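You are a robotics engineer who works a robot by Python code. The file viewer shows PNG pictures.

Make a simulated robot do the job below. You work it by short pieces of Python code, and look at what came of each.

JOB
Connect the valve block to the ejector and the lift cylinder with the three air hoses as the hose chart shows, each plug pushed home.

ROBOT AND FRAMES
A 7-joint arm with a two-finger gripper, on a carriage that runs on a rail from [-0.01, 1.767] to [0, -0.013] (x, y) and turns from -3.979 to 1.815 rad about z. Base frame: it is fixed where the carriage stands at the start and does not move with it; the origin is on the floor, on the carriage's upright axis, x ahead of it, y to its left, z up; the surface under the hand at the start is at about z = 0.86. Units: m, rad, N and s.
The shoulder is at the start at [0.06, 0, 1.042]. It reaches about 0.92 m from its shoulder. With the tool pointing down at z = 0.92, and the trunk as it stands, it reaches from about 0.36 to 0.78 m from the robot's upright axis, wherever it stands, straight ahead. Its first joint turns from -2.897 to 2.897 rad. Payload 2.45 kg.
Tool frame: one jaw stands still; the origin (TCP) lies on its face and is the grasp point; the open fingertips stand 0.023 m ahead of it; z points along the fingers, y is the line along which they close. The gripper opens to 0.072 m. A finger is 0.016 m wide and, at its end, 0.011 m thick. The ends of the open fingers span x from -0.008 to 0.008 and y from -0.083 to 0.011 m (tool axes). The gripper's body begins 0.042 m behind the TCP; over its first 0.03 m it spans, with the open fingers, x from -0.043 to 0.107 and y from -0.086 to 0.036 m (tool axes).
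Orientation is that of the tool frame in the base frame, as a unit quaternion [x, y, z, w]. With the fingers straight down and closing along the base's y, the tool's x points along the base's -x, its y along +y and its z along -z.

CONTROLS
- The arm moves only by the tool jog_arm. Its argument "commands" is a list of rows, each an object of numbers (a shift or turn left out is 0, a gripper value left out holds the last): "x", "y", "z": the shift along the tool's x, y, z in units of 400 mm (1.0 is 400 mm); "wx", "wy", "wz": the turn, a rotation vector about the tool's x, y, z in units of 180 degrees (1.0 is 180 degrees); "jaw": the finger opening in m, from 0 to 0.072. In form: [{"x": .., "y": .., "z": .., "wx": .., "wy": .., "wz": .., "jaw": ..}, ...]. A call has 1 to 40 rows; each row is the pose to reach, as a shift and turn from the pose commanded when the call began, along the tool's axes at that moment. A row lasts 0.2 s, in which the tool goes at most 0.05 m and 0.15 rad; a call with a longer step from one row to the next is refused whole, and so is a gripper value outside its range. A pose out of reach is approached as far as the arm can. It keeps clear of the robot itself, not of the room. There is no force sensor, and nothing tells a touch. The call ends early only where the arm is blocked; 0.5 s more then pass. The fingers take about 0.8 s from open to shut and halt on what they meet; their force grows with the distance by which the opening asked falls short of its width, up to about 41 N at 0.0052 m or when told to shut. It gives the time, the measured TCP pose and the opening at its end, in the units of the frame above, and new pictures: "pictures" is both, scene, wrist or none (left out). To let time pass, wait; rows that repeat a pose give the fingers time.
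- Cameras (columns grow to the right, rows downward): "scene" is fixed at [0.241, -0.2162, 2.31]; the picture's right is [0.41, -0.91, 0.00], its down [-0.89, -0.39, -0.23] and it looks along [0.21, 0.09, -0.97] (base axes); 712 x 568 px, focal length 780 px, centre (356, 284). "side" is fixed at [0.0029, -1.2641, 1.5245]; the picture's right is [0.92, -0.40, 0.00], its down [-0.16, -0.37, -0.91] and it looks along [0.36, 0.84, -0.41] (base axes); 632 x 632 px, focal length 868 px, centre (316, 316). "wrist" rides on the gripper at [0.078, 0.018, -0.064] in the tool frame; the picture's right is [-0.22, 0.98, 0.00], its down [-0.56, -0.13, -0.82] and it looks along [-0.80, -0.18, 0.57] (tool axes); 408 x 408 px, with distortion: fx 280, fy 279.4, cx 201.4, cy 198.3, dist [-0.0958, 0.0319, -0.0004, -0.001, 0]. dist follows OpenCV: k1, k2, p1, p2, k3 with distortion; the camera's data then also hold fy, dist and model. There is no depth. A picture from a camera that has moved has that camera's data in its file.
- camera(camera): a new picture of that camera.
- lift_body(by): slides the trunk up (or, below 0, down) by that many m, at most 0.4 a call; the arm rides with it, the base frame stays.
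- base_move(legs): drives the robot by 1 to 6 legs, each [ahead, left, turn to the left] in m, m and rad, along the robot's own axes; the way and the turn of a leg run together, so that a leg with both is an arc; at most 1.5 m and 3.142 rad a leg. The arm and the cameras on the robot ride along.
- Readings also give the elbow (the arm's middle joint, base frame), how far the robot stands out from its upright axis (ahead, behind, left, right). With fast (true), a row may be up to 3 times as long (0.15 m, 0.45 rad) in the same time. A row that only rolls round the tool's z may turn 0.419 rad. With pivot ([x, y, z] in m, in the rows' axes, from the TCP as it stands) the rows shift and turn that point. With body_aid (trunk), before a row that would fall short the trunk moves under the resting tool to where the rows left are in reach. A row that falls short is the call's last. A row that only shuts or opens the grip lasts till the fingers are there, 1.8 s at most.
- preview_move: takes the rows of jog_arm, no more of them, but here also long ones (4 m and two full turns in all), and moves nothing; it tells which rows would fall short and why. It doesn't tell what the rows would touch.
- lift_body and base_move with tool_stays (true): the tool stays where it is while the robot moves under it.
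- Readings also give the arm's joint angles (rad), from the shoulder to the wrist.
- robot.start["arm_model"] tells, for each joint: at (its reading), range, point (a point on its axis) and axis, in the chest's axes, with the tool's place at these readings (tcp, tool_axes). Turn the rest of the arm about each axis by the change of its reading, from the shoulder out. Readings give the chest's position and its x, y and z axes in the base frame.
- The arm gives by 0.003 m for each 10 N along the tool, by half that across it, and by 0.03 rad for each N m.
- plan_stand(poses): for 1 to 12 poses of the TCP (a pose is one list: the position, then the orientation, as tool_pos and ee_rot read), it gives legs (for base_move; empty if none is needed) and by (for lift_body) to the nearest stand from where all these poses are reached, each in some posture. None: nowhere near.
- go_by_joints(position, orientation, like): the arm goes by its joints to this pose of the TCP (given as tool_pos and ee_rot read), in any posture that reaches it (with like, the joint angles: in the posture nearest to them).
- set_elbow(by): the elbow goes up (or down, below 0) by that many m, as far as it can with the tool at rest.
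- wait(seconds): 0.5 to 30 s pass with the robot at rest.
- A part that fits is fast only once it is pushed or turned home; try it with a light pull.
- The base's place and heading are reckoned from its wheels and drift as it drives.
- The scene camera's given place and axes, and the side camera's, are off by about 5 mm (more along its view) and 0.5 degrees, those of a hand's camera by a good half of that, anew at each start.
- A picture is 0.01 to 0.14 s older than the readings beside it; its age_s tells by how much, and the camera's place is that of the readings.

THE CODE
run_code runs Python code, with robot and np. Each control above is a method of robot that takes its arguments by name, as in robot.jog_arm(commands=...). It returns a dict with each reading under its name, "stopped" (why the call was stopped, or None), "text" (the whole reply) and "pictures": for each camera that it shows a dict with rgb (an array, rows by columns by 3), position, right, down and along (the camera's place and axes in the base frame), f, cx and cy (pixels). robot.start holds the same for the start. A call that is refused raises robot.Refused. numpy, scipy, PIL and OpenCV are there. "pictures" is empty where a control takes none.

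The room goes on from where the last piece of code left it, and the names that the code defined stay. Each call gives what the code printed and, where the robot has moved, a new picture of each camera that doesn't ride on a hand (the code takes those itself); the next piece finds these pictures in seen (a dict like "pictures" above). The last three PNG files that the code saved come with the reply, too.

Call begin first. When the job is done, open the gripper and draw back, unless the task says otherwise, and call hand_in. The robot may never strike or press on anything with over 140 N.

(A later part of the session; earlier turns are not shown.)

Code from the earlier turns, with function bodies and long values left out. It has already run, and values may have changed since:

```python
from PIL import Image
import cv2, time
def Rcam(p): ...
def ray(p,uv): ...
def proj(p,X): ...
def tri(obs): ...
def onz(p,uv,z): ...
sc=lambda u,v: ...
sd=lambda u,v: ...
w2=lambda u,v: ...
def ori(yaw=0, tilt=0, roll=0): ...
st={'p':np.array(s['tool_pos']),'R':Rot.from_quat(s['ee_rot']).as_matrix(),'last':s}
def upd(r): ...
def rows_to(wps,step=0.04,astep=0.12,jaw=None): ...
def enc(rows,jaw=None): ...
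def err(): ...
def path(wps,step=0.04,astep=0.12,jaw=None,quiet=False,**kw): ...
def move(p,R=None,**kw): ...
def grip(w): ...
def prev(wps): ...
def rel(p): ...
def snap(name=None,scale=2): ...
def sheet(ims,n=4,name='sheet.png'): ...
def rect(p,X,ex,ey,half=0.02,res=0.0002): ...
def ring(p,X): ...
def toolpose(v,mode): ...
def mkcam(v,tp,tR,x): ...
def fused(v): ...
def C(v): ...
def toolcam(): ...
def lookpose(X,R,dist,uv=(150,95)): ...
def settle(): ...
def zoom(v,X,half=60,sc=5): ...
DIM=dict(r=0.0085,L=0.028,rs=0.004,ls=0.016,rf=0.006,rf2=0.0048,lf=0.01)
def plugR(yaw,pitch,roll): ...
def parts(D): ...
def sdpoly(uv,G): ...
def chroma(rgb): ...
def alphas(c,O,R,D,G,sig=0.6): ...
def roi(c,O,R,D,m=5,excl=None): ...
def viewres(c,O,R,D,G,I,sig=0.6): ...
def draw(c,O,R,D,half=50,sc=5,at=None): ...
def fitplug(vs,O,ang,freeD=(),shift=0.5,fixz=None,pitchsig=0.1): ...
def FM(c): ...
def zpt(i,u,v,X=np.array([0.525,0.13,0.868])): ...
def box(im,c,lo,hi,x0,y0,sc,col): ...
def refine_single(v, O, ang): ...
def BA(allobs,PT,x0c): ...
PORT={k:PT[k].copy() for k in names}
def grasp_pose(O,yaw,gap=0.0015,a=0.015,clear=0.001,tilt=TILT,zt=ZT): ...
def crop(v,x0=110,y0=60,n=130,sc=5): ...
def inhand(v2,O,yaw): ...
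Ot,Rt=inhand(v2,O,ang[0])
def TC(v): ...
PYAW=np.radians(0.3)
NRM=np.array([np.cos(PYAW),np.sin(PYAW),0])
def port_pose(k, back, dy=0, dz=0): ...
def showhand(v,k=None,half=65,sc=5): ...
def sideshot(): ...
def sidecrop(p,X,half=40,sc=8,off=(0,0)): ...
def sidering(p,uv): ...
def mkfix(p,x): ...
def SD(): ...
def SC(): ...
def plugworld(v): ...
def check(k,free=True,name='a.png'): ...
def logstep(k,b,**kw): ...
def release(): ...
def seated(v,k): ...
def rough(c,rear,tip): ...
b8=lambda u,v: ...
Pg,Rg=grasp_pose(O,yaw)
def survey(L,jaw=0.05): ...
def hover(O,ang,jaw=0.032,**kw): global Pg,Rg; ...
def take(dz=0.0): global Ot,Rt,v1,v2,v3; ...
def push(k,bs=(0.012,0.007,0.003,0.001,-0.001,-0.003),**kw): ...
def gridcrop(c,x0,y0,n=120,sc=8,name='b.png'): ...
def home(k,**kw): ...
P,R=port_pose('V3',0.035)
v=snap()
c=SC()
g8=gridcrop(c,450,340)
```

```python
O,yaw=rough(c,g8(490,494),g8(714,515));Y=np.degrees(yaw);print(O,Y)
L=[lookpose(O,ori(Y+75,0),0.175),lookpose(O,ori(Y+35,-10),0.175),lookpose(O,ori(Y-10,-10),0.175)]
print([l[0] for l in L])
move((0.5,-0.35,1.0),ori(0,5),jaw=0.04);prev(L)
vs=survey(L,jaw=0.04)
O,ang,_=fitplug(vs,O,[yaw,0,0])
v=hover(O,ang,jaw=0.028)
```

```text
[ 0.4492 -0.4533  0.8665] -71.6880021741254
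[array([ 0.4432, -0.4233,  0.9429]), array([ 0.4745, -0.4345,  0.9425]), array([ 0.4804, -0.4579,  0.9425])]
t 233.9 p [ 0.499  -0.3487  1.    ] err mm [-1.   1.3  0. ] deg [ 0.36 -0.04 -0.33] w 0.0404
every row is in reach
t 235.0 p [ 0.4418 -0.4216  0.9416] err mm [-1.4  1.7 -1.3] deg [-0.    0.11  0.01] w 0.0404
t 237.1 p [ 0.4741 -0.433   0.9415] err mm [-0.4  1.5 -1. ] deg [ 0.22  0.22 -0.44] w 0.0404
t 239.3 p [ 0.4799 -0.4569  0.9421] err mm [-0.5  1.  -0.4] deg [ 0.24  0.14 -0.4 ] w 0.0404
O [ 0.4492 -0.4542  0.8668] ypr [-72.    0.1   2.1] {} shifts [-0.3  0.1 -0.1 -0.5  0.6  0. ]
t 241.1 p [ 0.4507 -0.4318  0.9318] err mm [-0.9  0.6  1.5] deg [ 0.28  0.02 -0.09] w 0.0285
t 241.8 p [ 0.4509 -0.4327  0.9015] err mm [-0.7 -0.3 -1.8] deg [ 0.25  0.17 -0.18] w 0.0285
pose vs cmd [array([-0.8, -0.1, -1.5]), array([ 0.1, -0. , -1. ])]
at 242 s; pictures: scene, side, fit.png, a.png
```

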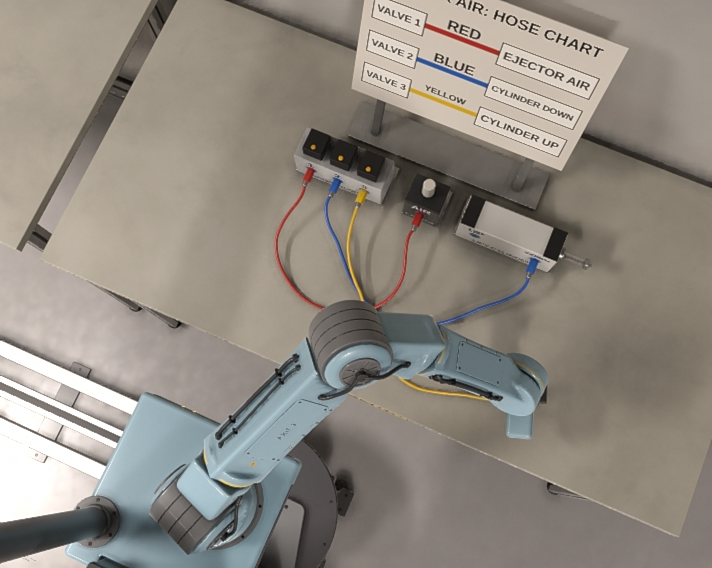

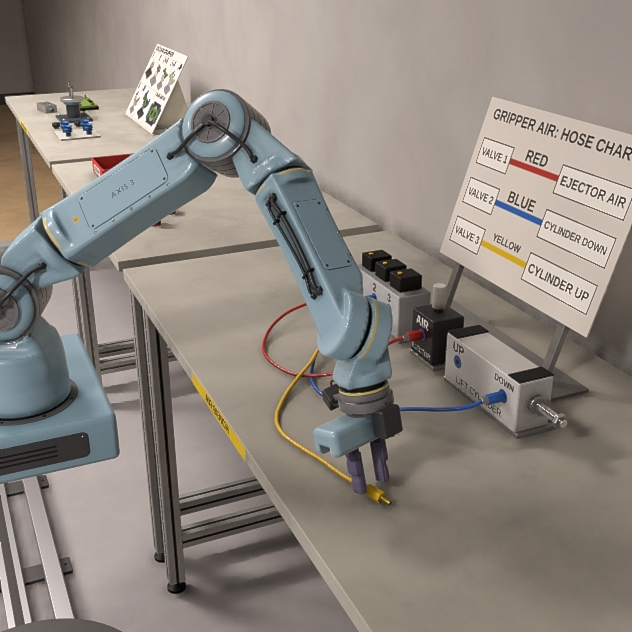

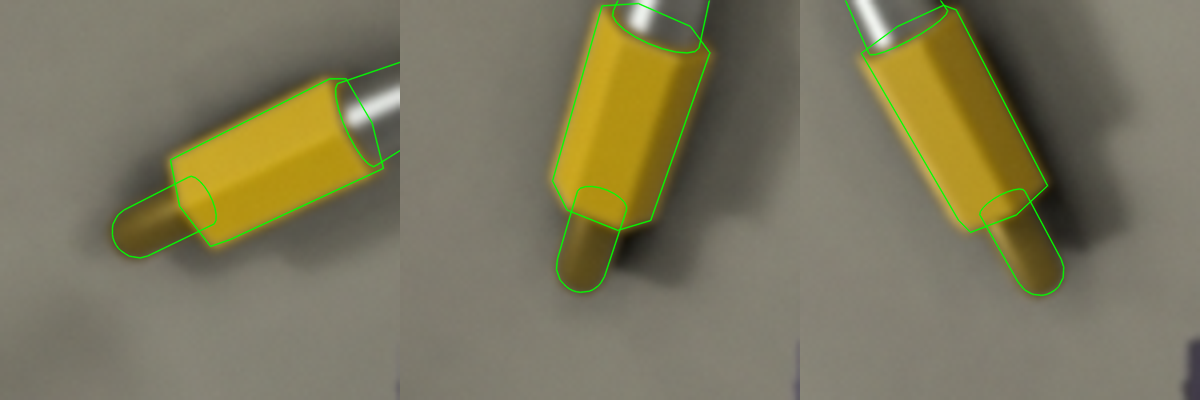

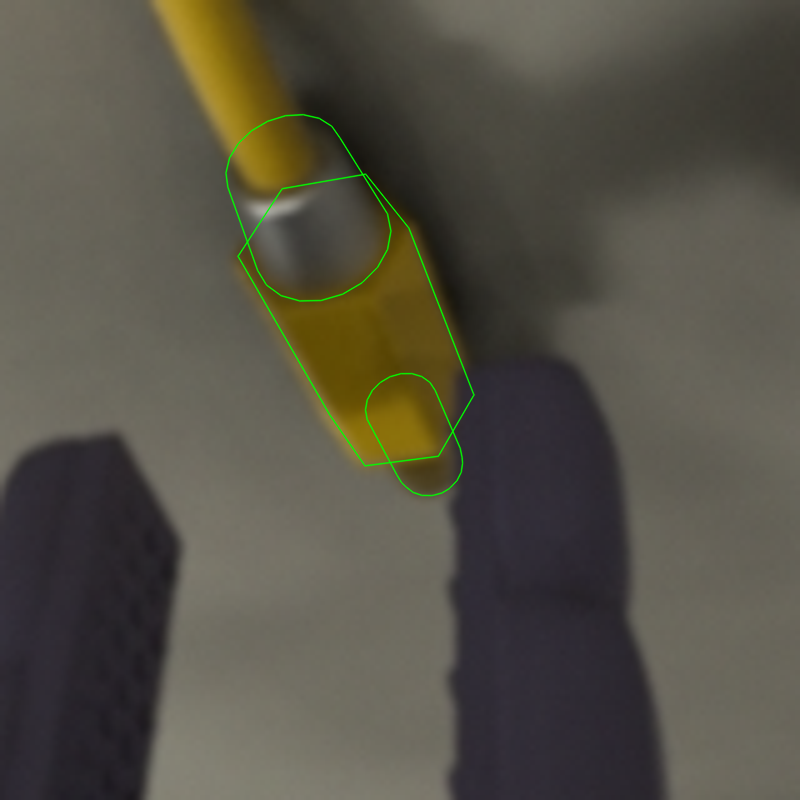

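```python
Pg=Pg+Rg[:,1]*0.0005
take(0.0006)
```

```text
t 243.1 p [ 0.4505 -0.4323  0.8847] err mm [-1.5 -0.1 -1.2] deg [ 0.25  0.17 -0.18] w 0.0285
pose vs cmd [array([-1.5,  1. , -0.8]), array([-1.6,  1.1, -1.7])]
w 0.0196 err [-1.5  1.  -0.7] [ 0.25  0.17 -0.18] None
w 0.0145 err [-1.5  1.  -0.8] [ 0.25  0.17 -0.18] None
Ot [-0.0156 -0.0073  0.023 ] [-0.9668  0.      0.2557]
t 246.3 p [ 0.4506 -0.4314  0.9153] err mm [-1.4  0.8  0. ] deg [ 0.25  0.18 -0.11] w 0.0145
at 247 s; pictures: scene, side, a.png
```

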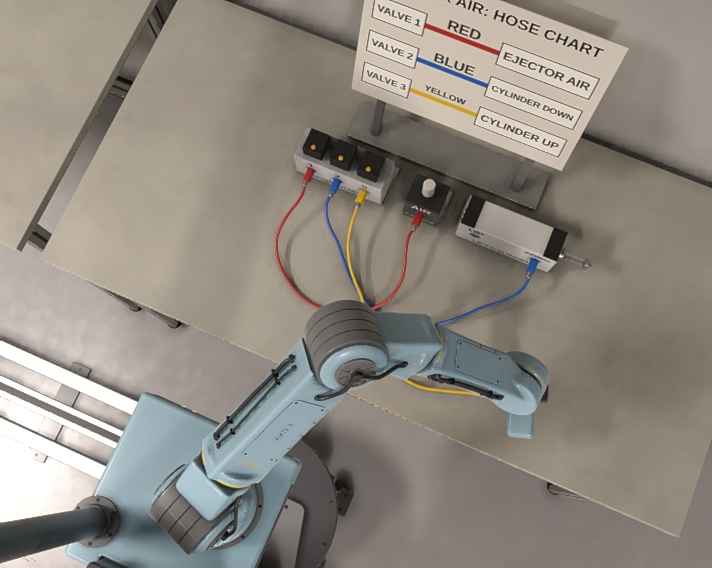

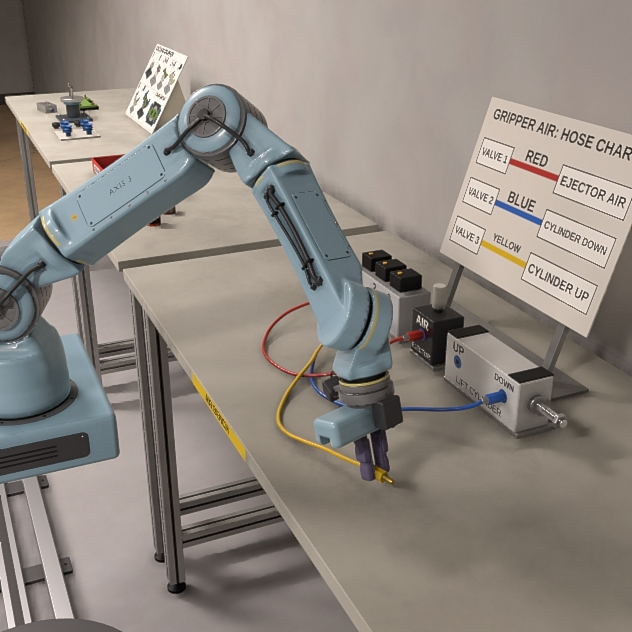

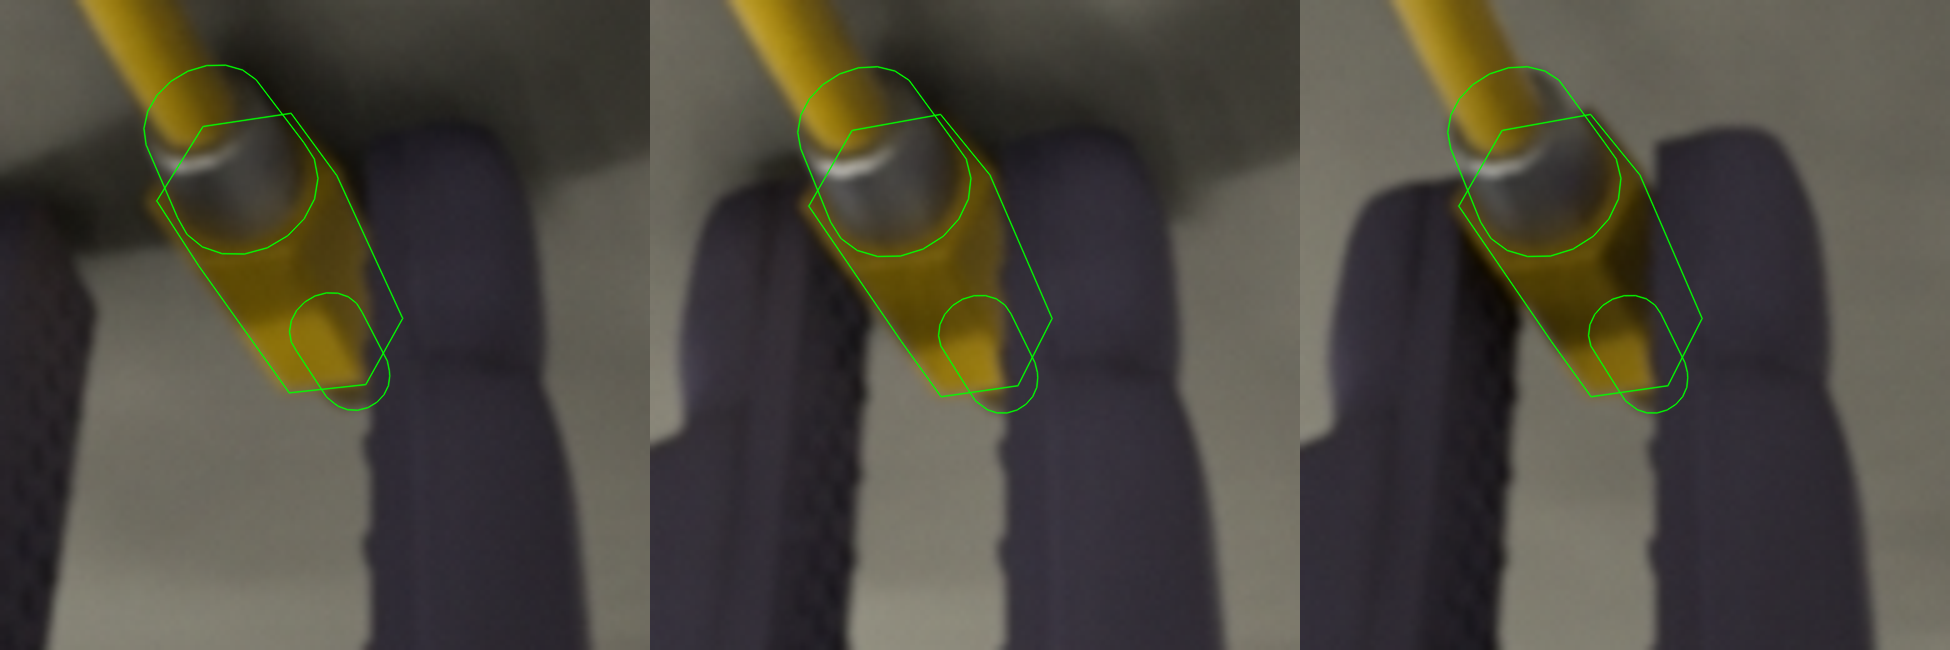

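```python
Ot=np.array([-0.0150,-0.0074,0.0229])
P,R=port_pose('UP',0.035)
path([(np.array([0.51,-0.39,0.97]),ori(-50,15)),(np.array([0.58,-0.30,0.975]),ori(-15,15)),(P+[-0.012,0,0.03],R),(P,R)],step=0.025,astep=0.1)
move(*port_pose('UP',0.0185),step=0.008);v=check('UP')
```

```text
t 250.7 p [ 0.6351 -0.231   0.9291] err mm [-0.6  1.2 -1.3] deg [ 0.1  -0.13 -0.17] w 0.0145
t 251.6 p [ 0.6526 -0.2305  0.9293] err mm [ 0.4  1.6 -1.1] deg [ 0.1  -0.   -0.17] w 0.0145
face-port mm [-18.6   0.4  -0.1] tip-port [-3.1  0.5 -0.1] dir [1.     0.0042 0.0013] vs cmd [-0.1  0.5 -0.2] w 0.0145
at 252 s; pictures: scene, side, a.png
```

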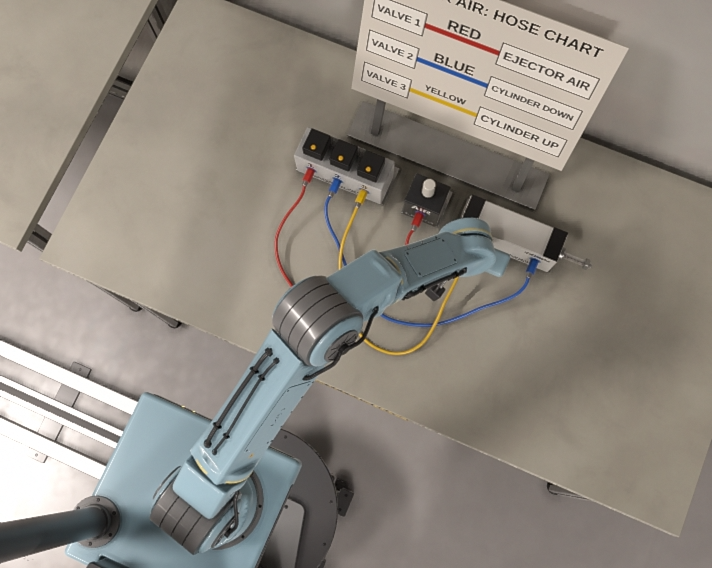

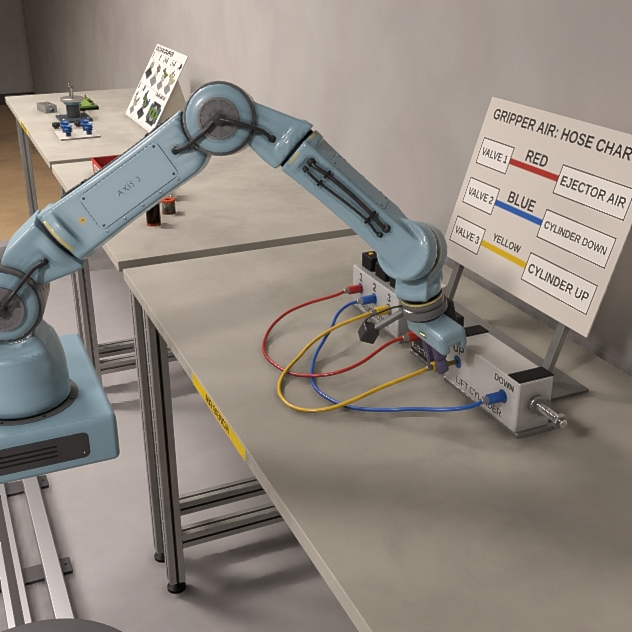

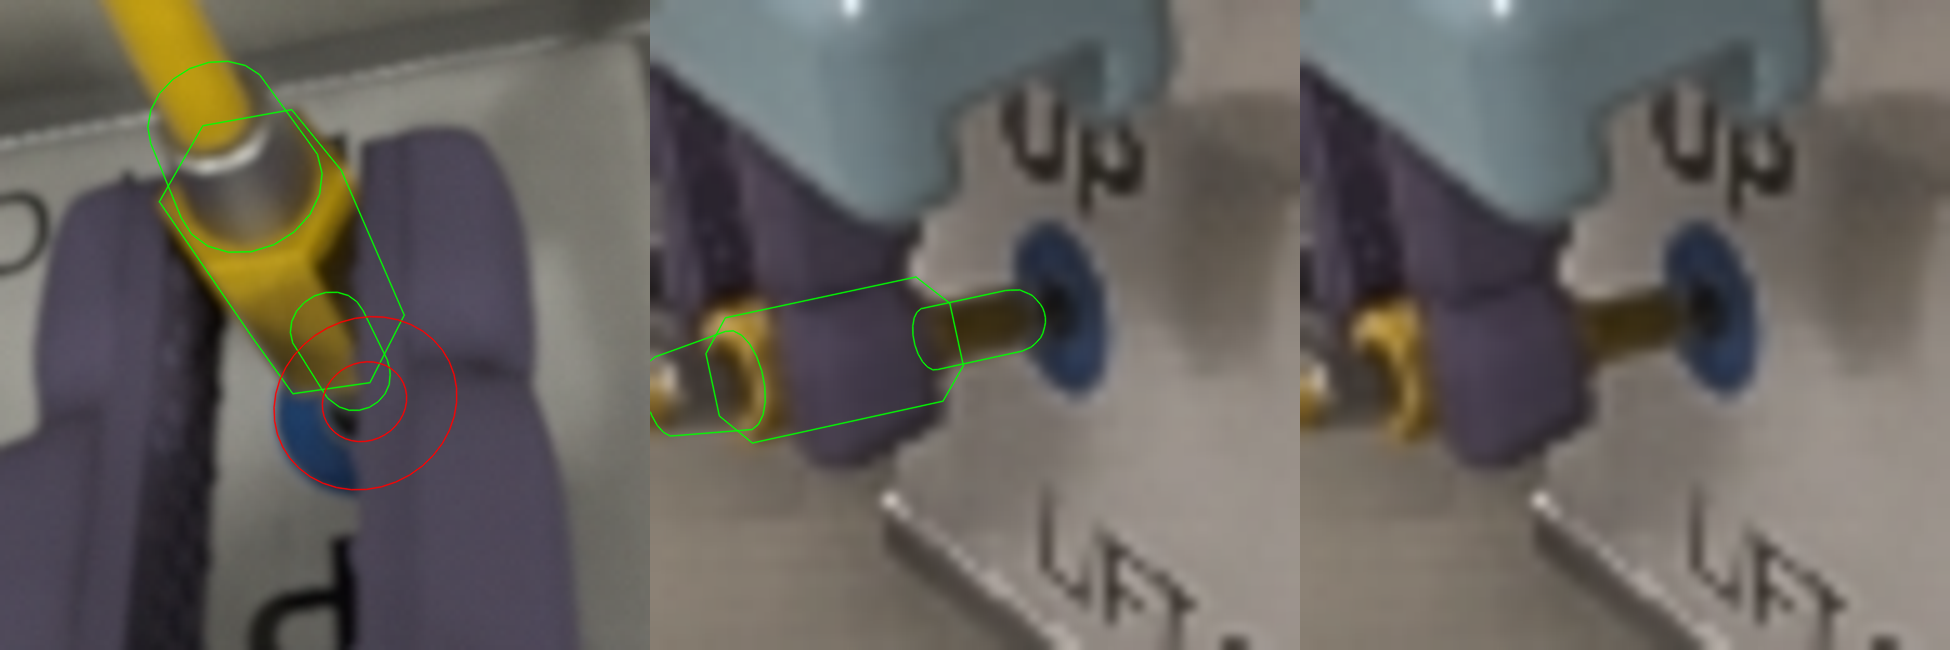

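```python
v=home('UP')
```

```text
cmd -12.0 face [-12.8  -0.1  -0.7] rot [ 0.16 -0.17 -0.16] w 0.0145
cmd -7.0 face [-8.7 -0.9 -0.6] rot [ 0.06  0.03 -0.33] w 0.0145
cmd -3.0 face [-5.6 -0.1  0.3] rot [ 0.17  0.05 -0.3 ] w 0.0145
cmd -1.0 face [-4.5 -1.1 -0.2] rot [ 0.15  0.24 -0.42] w 0.0145
cmd 1.0 face [-3.4  0.5  0.5] rot [ 0.18  0.33 -0.49] w 0.0145
cmd 3.0 face [-0.5  0.1 -0.6] rot [ 0.16  0.24 -0.32] w 0.0145
cmd 4.7 face [ 0.4 -0.1 -0.2] rot [ 0.1   0.32 -0.37] w 0.0145
cmd -0.0 face [ 1.2 -0.2 -0.1] rot [ 0.05 -0.13 -0.25] w 0.0145
cmd -2.2 face [ 0.5 -0.1  0.4] rot [-0.03 -0.39 -0.25] w 0.0145
cmd 0.7 face [0.7 0.2 0. ] rot [ 0.06 -0.25 -0.3 ] w 0.0145
face-port mm [0.7 0.2 0.1] tip-port [16.2  0.2  0.1] dir [1.     0.0001 0.0043] vs cmd [-0.   0.3 -0. ] w 0.0145
at 264 s; pictures: scene, side, a.png
```

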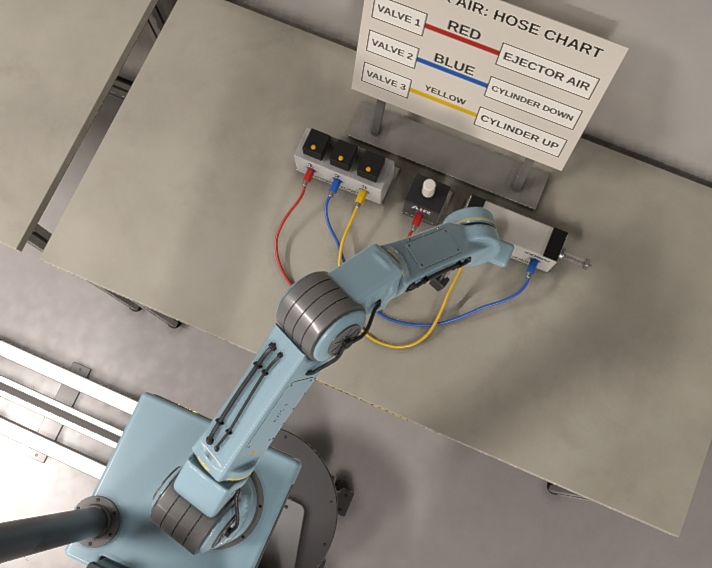

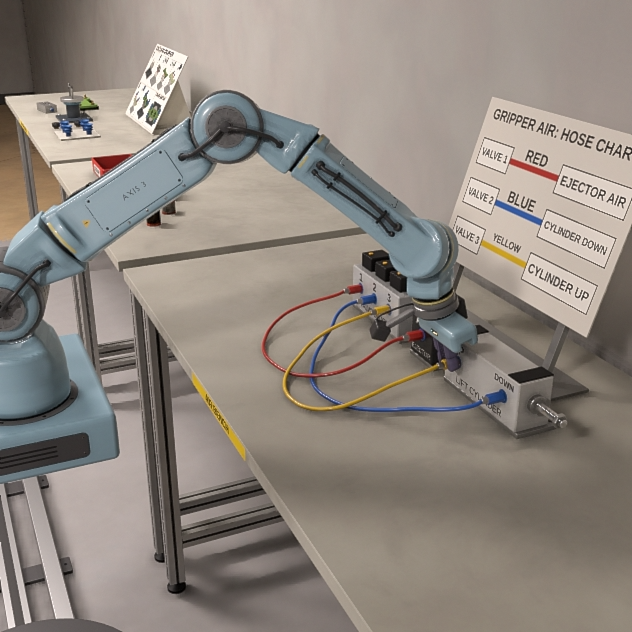

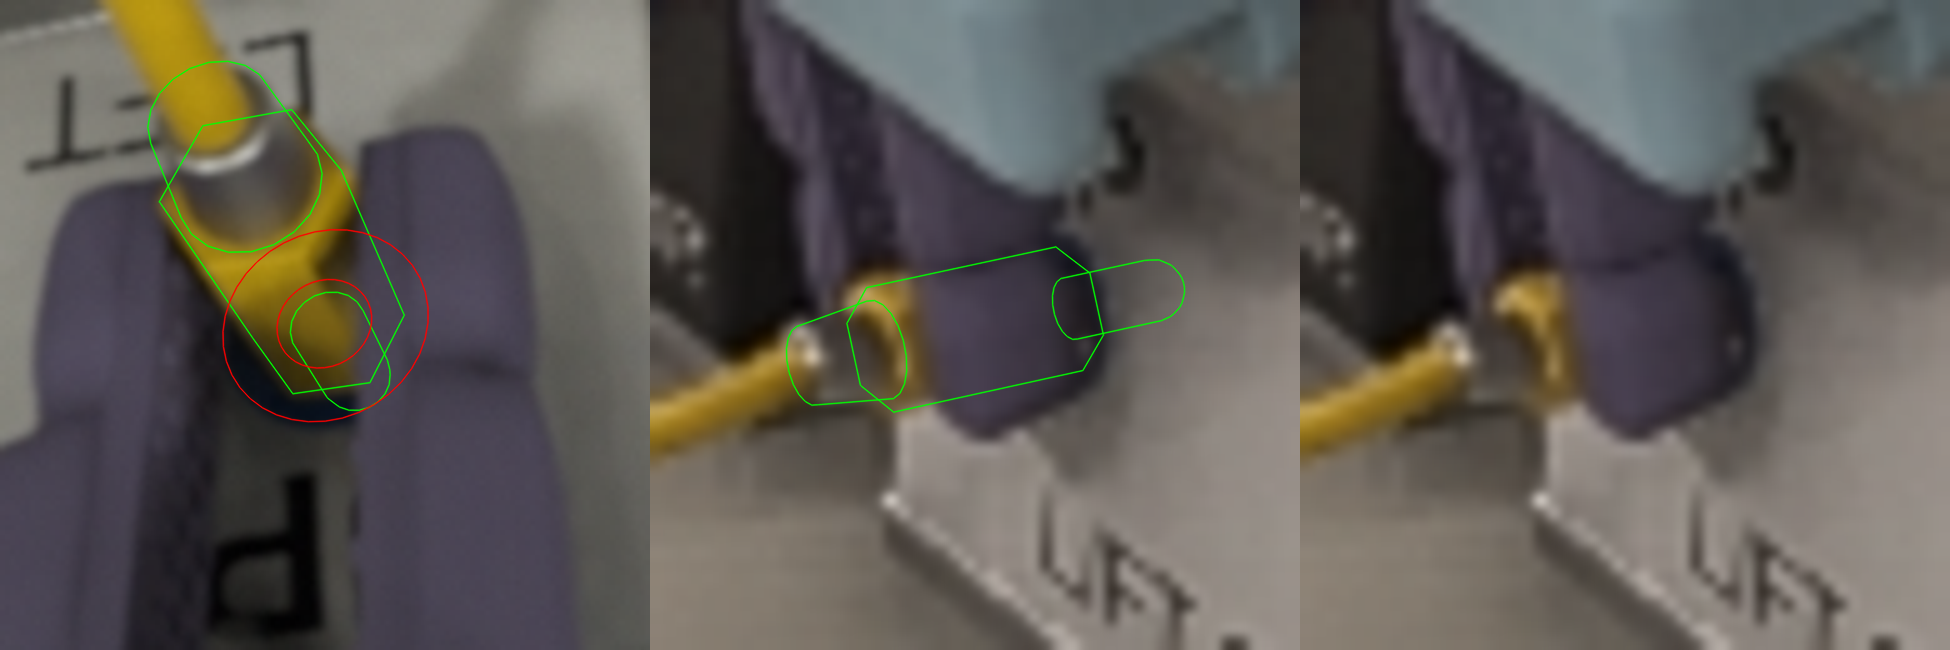

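```python
release()
move((0.60,-0.30,1.02),ori(-90,0))
ims=[];fin={}
for k in('DOWN','UP','AIR','V3','V2','V1'):
    move((0.645,PORT[k][1]-0.005,0.99),ori(-90,0),quiet=True);settle();v=snap();fin[k]=v
    im,g=rect(C(v),PORT[k]+[-0.015,0,0.0],(0,-1,0),(-1,0,0),0.035,0.00014);im=im.copy()
    cv2.putText(im,k,(10,30),0,1,(0,255,0),2);ims.append(im)
sheet(ims[::-1],3,'a.png')
```

```text
w 0.0267 err [-1.   2.  -0.4] [ 0.   -0.25 -0.3 ] None
t 266.1 p [ 0.6627 -0.2281  0.9588] err mm [-1.  -0.1 -0.6] deg [ 0.   -0.25 -0.3 ] w 0.0267
t 266.9 p [ 0.6295 -0.2263  0.9896] err mm [0.8 1.7 0.2] deg [ 0.   -0.25 -0.3 ] w 0.0267
t 270.1 p [ 0.6001 -0.3008  1.0201] err mm [ 0.1 -0.8  0.1] deg [ 0.08  0.41 -0.32] w 0.0267
at 279 s; pictures: scene, side, a.png
```

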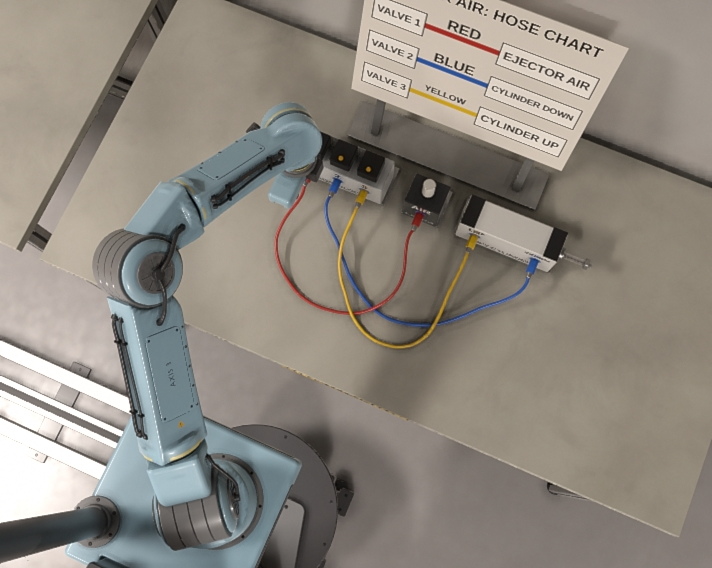

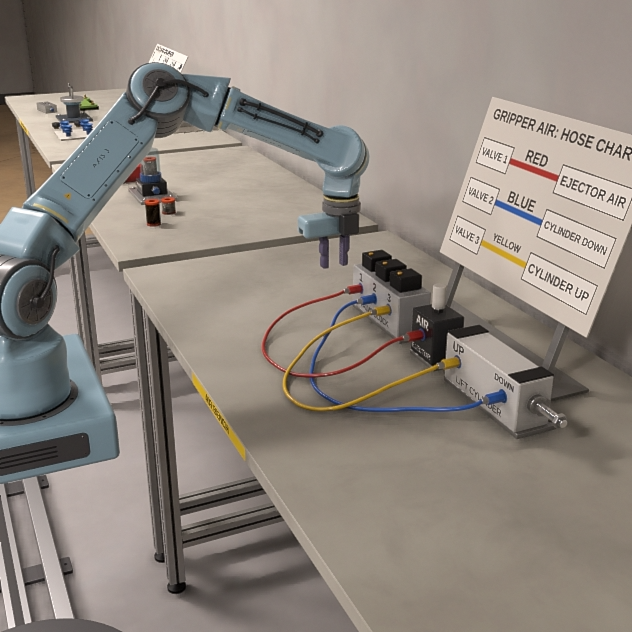

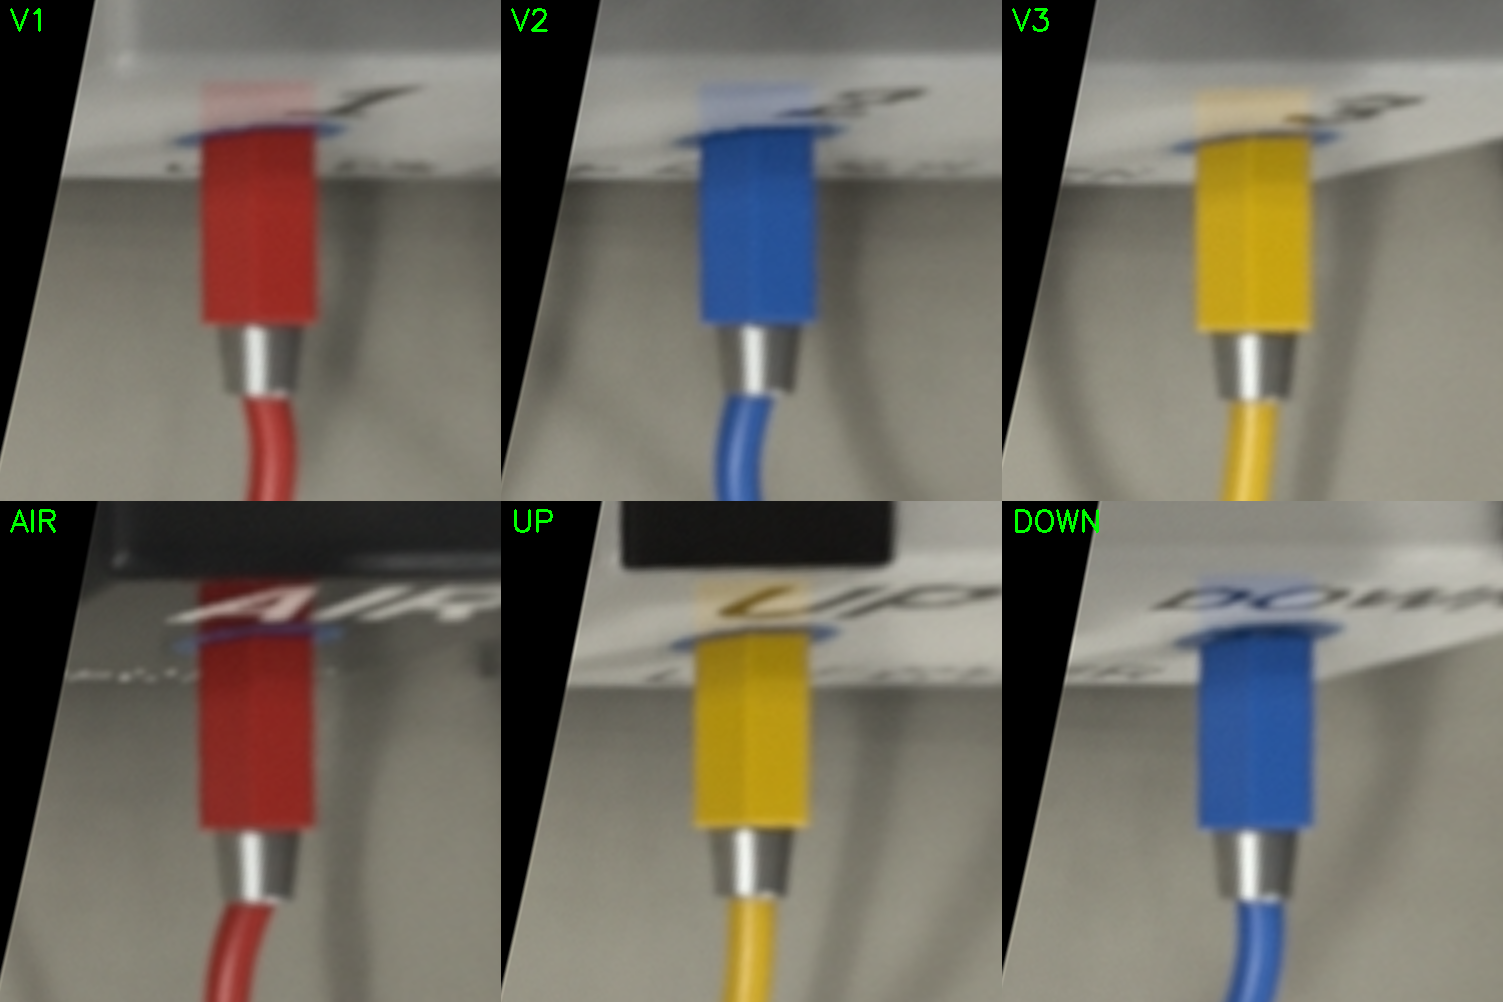

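```python
path([(np.array([0.58,0.1,1.06]),ori(-70,0)),(np.array([0.42,0.2,1.18]),ori(0,0))],jaw=0.072)
upd(robot.wait(seconds=3))
a=np.array(Image.fromarray(SD()['rgb']).crop((240,90,632,470)).resize((980,950),Image.BICUBIC));b=np.array(Image.fromarray(SC()['rgb']).crop((250,0,642,380)).resize((980,950),Image.BICUBIC));sheet([a,b],2,'a.png')
print(st['last']['text'])
```

```text
t 282.0 p [0.4203 0.1994 1.1801] err mm [ 0.3 -0.6  0.1] deg [-0.11  0.11  0.11] w 0.0717
time: 285.0
tool_pos: [0.4204, 0.1993, 1.1802]
ee_rot: [0.0, 1.0, -0.001, -0.001]
gripper_width: 0.0717
joint angles: [-1.089, 0.176, -0.677, 1.782, -0.3, 1.454, -0.04]
elbow: [0.1271, 0.0771, 1.4358]
trunk travel left (down, up): [-0.525, 0.065]
robot x, y, heading: [0.0027, -0.0002, 0.004]
stands out: [0.469, 0.228, 1.978, 0.224]
chest position: [-0.0001, 0.0, 1.0439]
chest axes: [[1.0, 0.0, 0.0], [0.0, 1.0, 0.0], [0.0, 0.0, 1.0]]
at 285 s; pictures: scene, side, a.png
```

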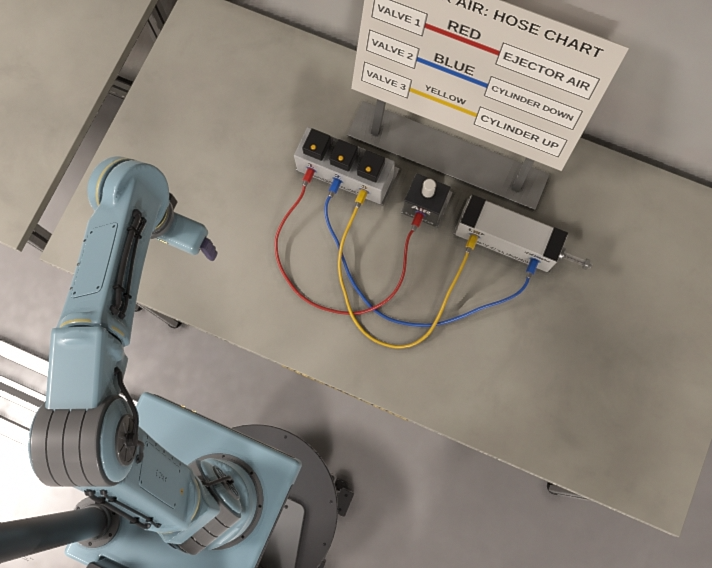

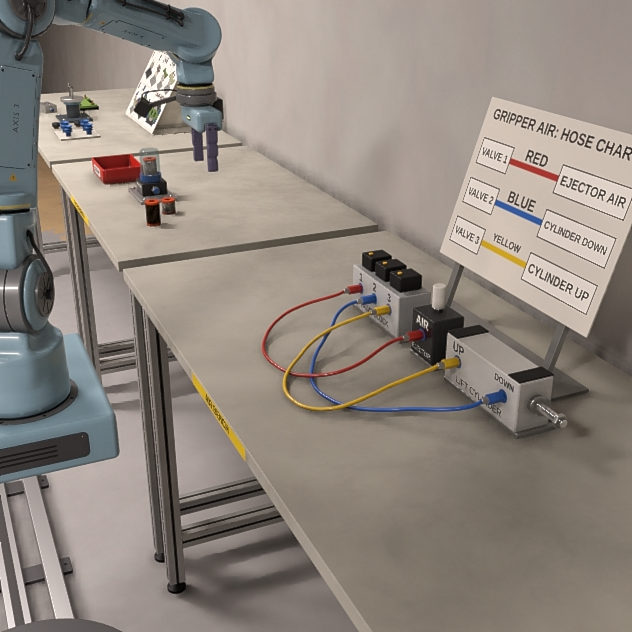

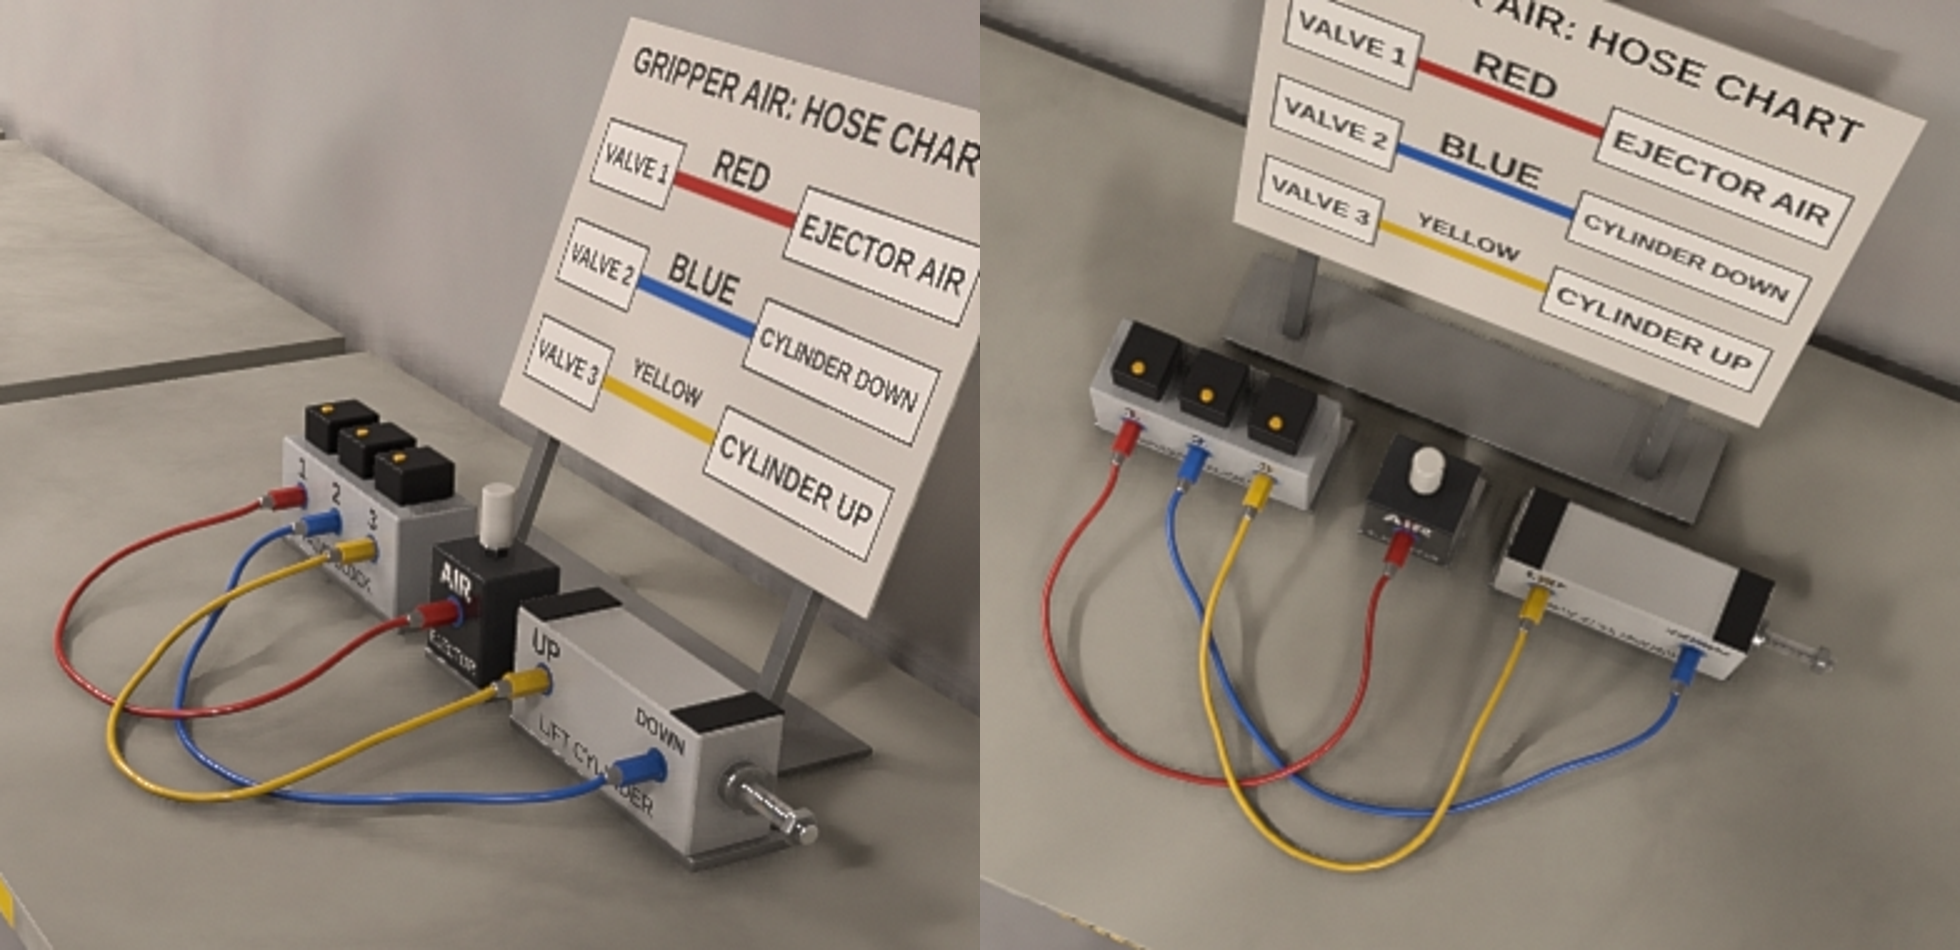

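Request:
hand_in()

```text
Handed in.
```

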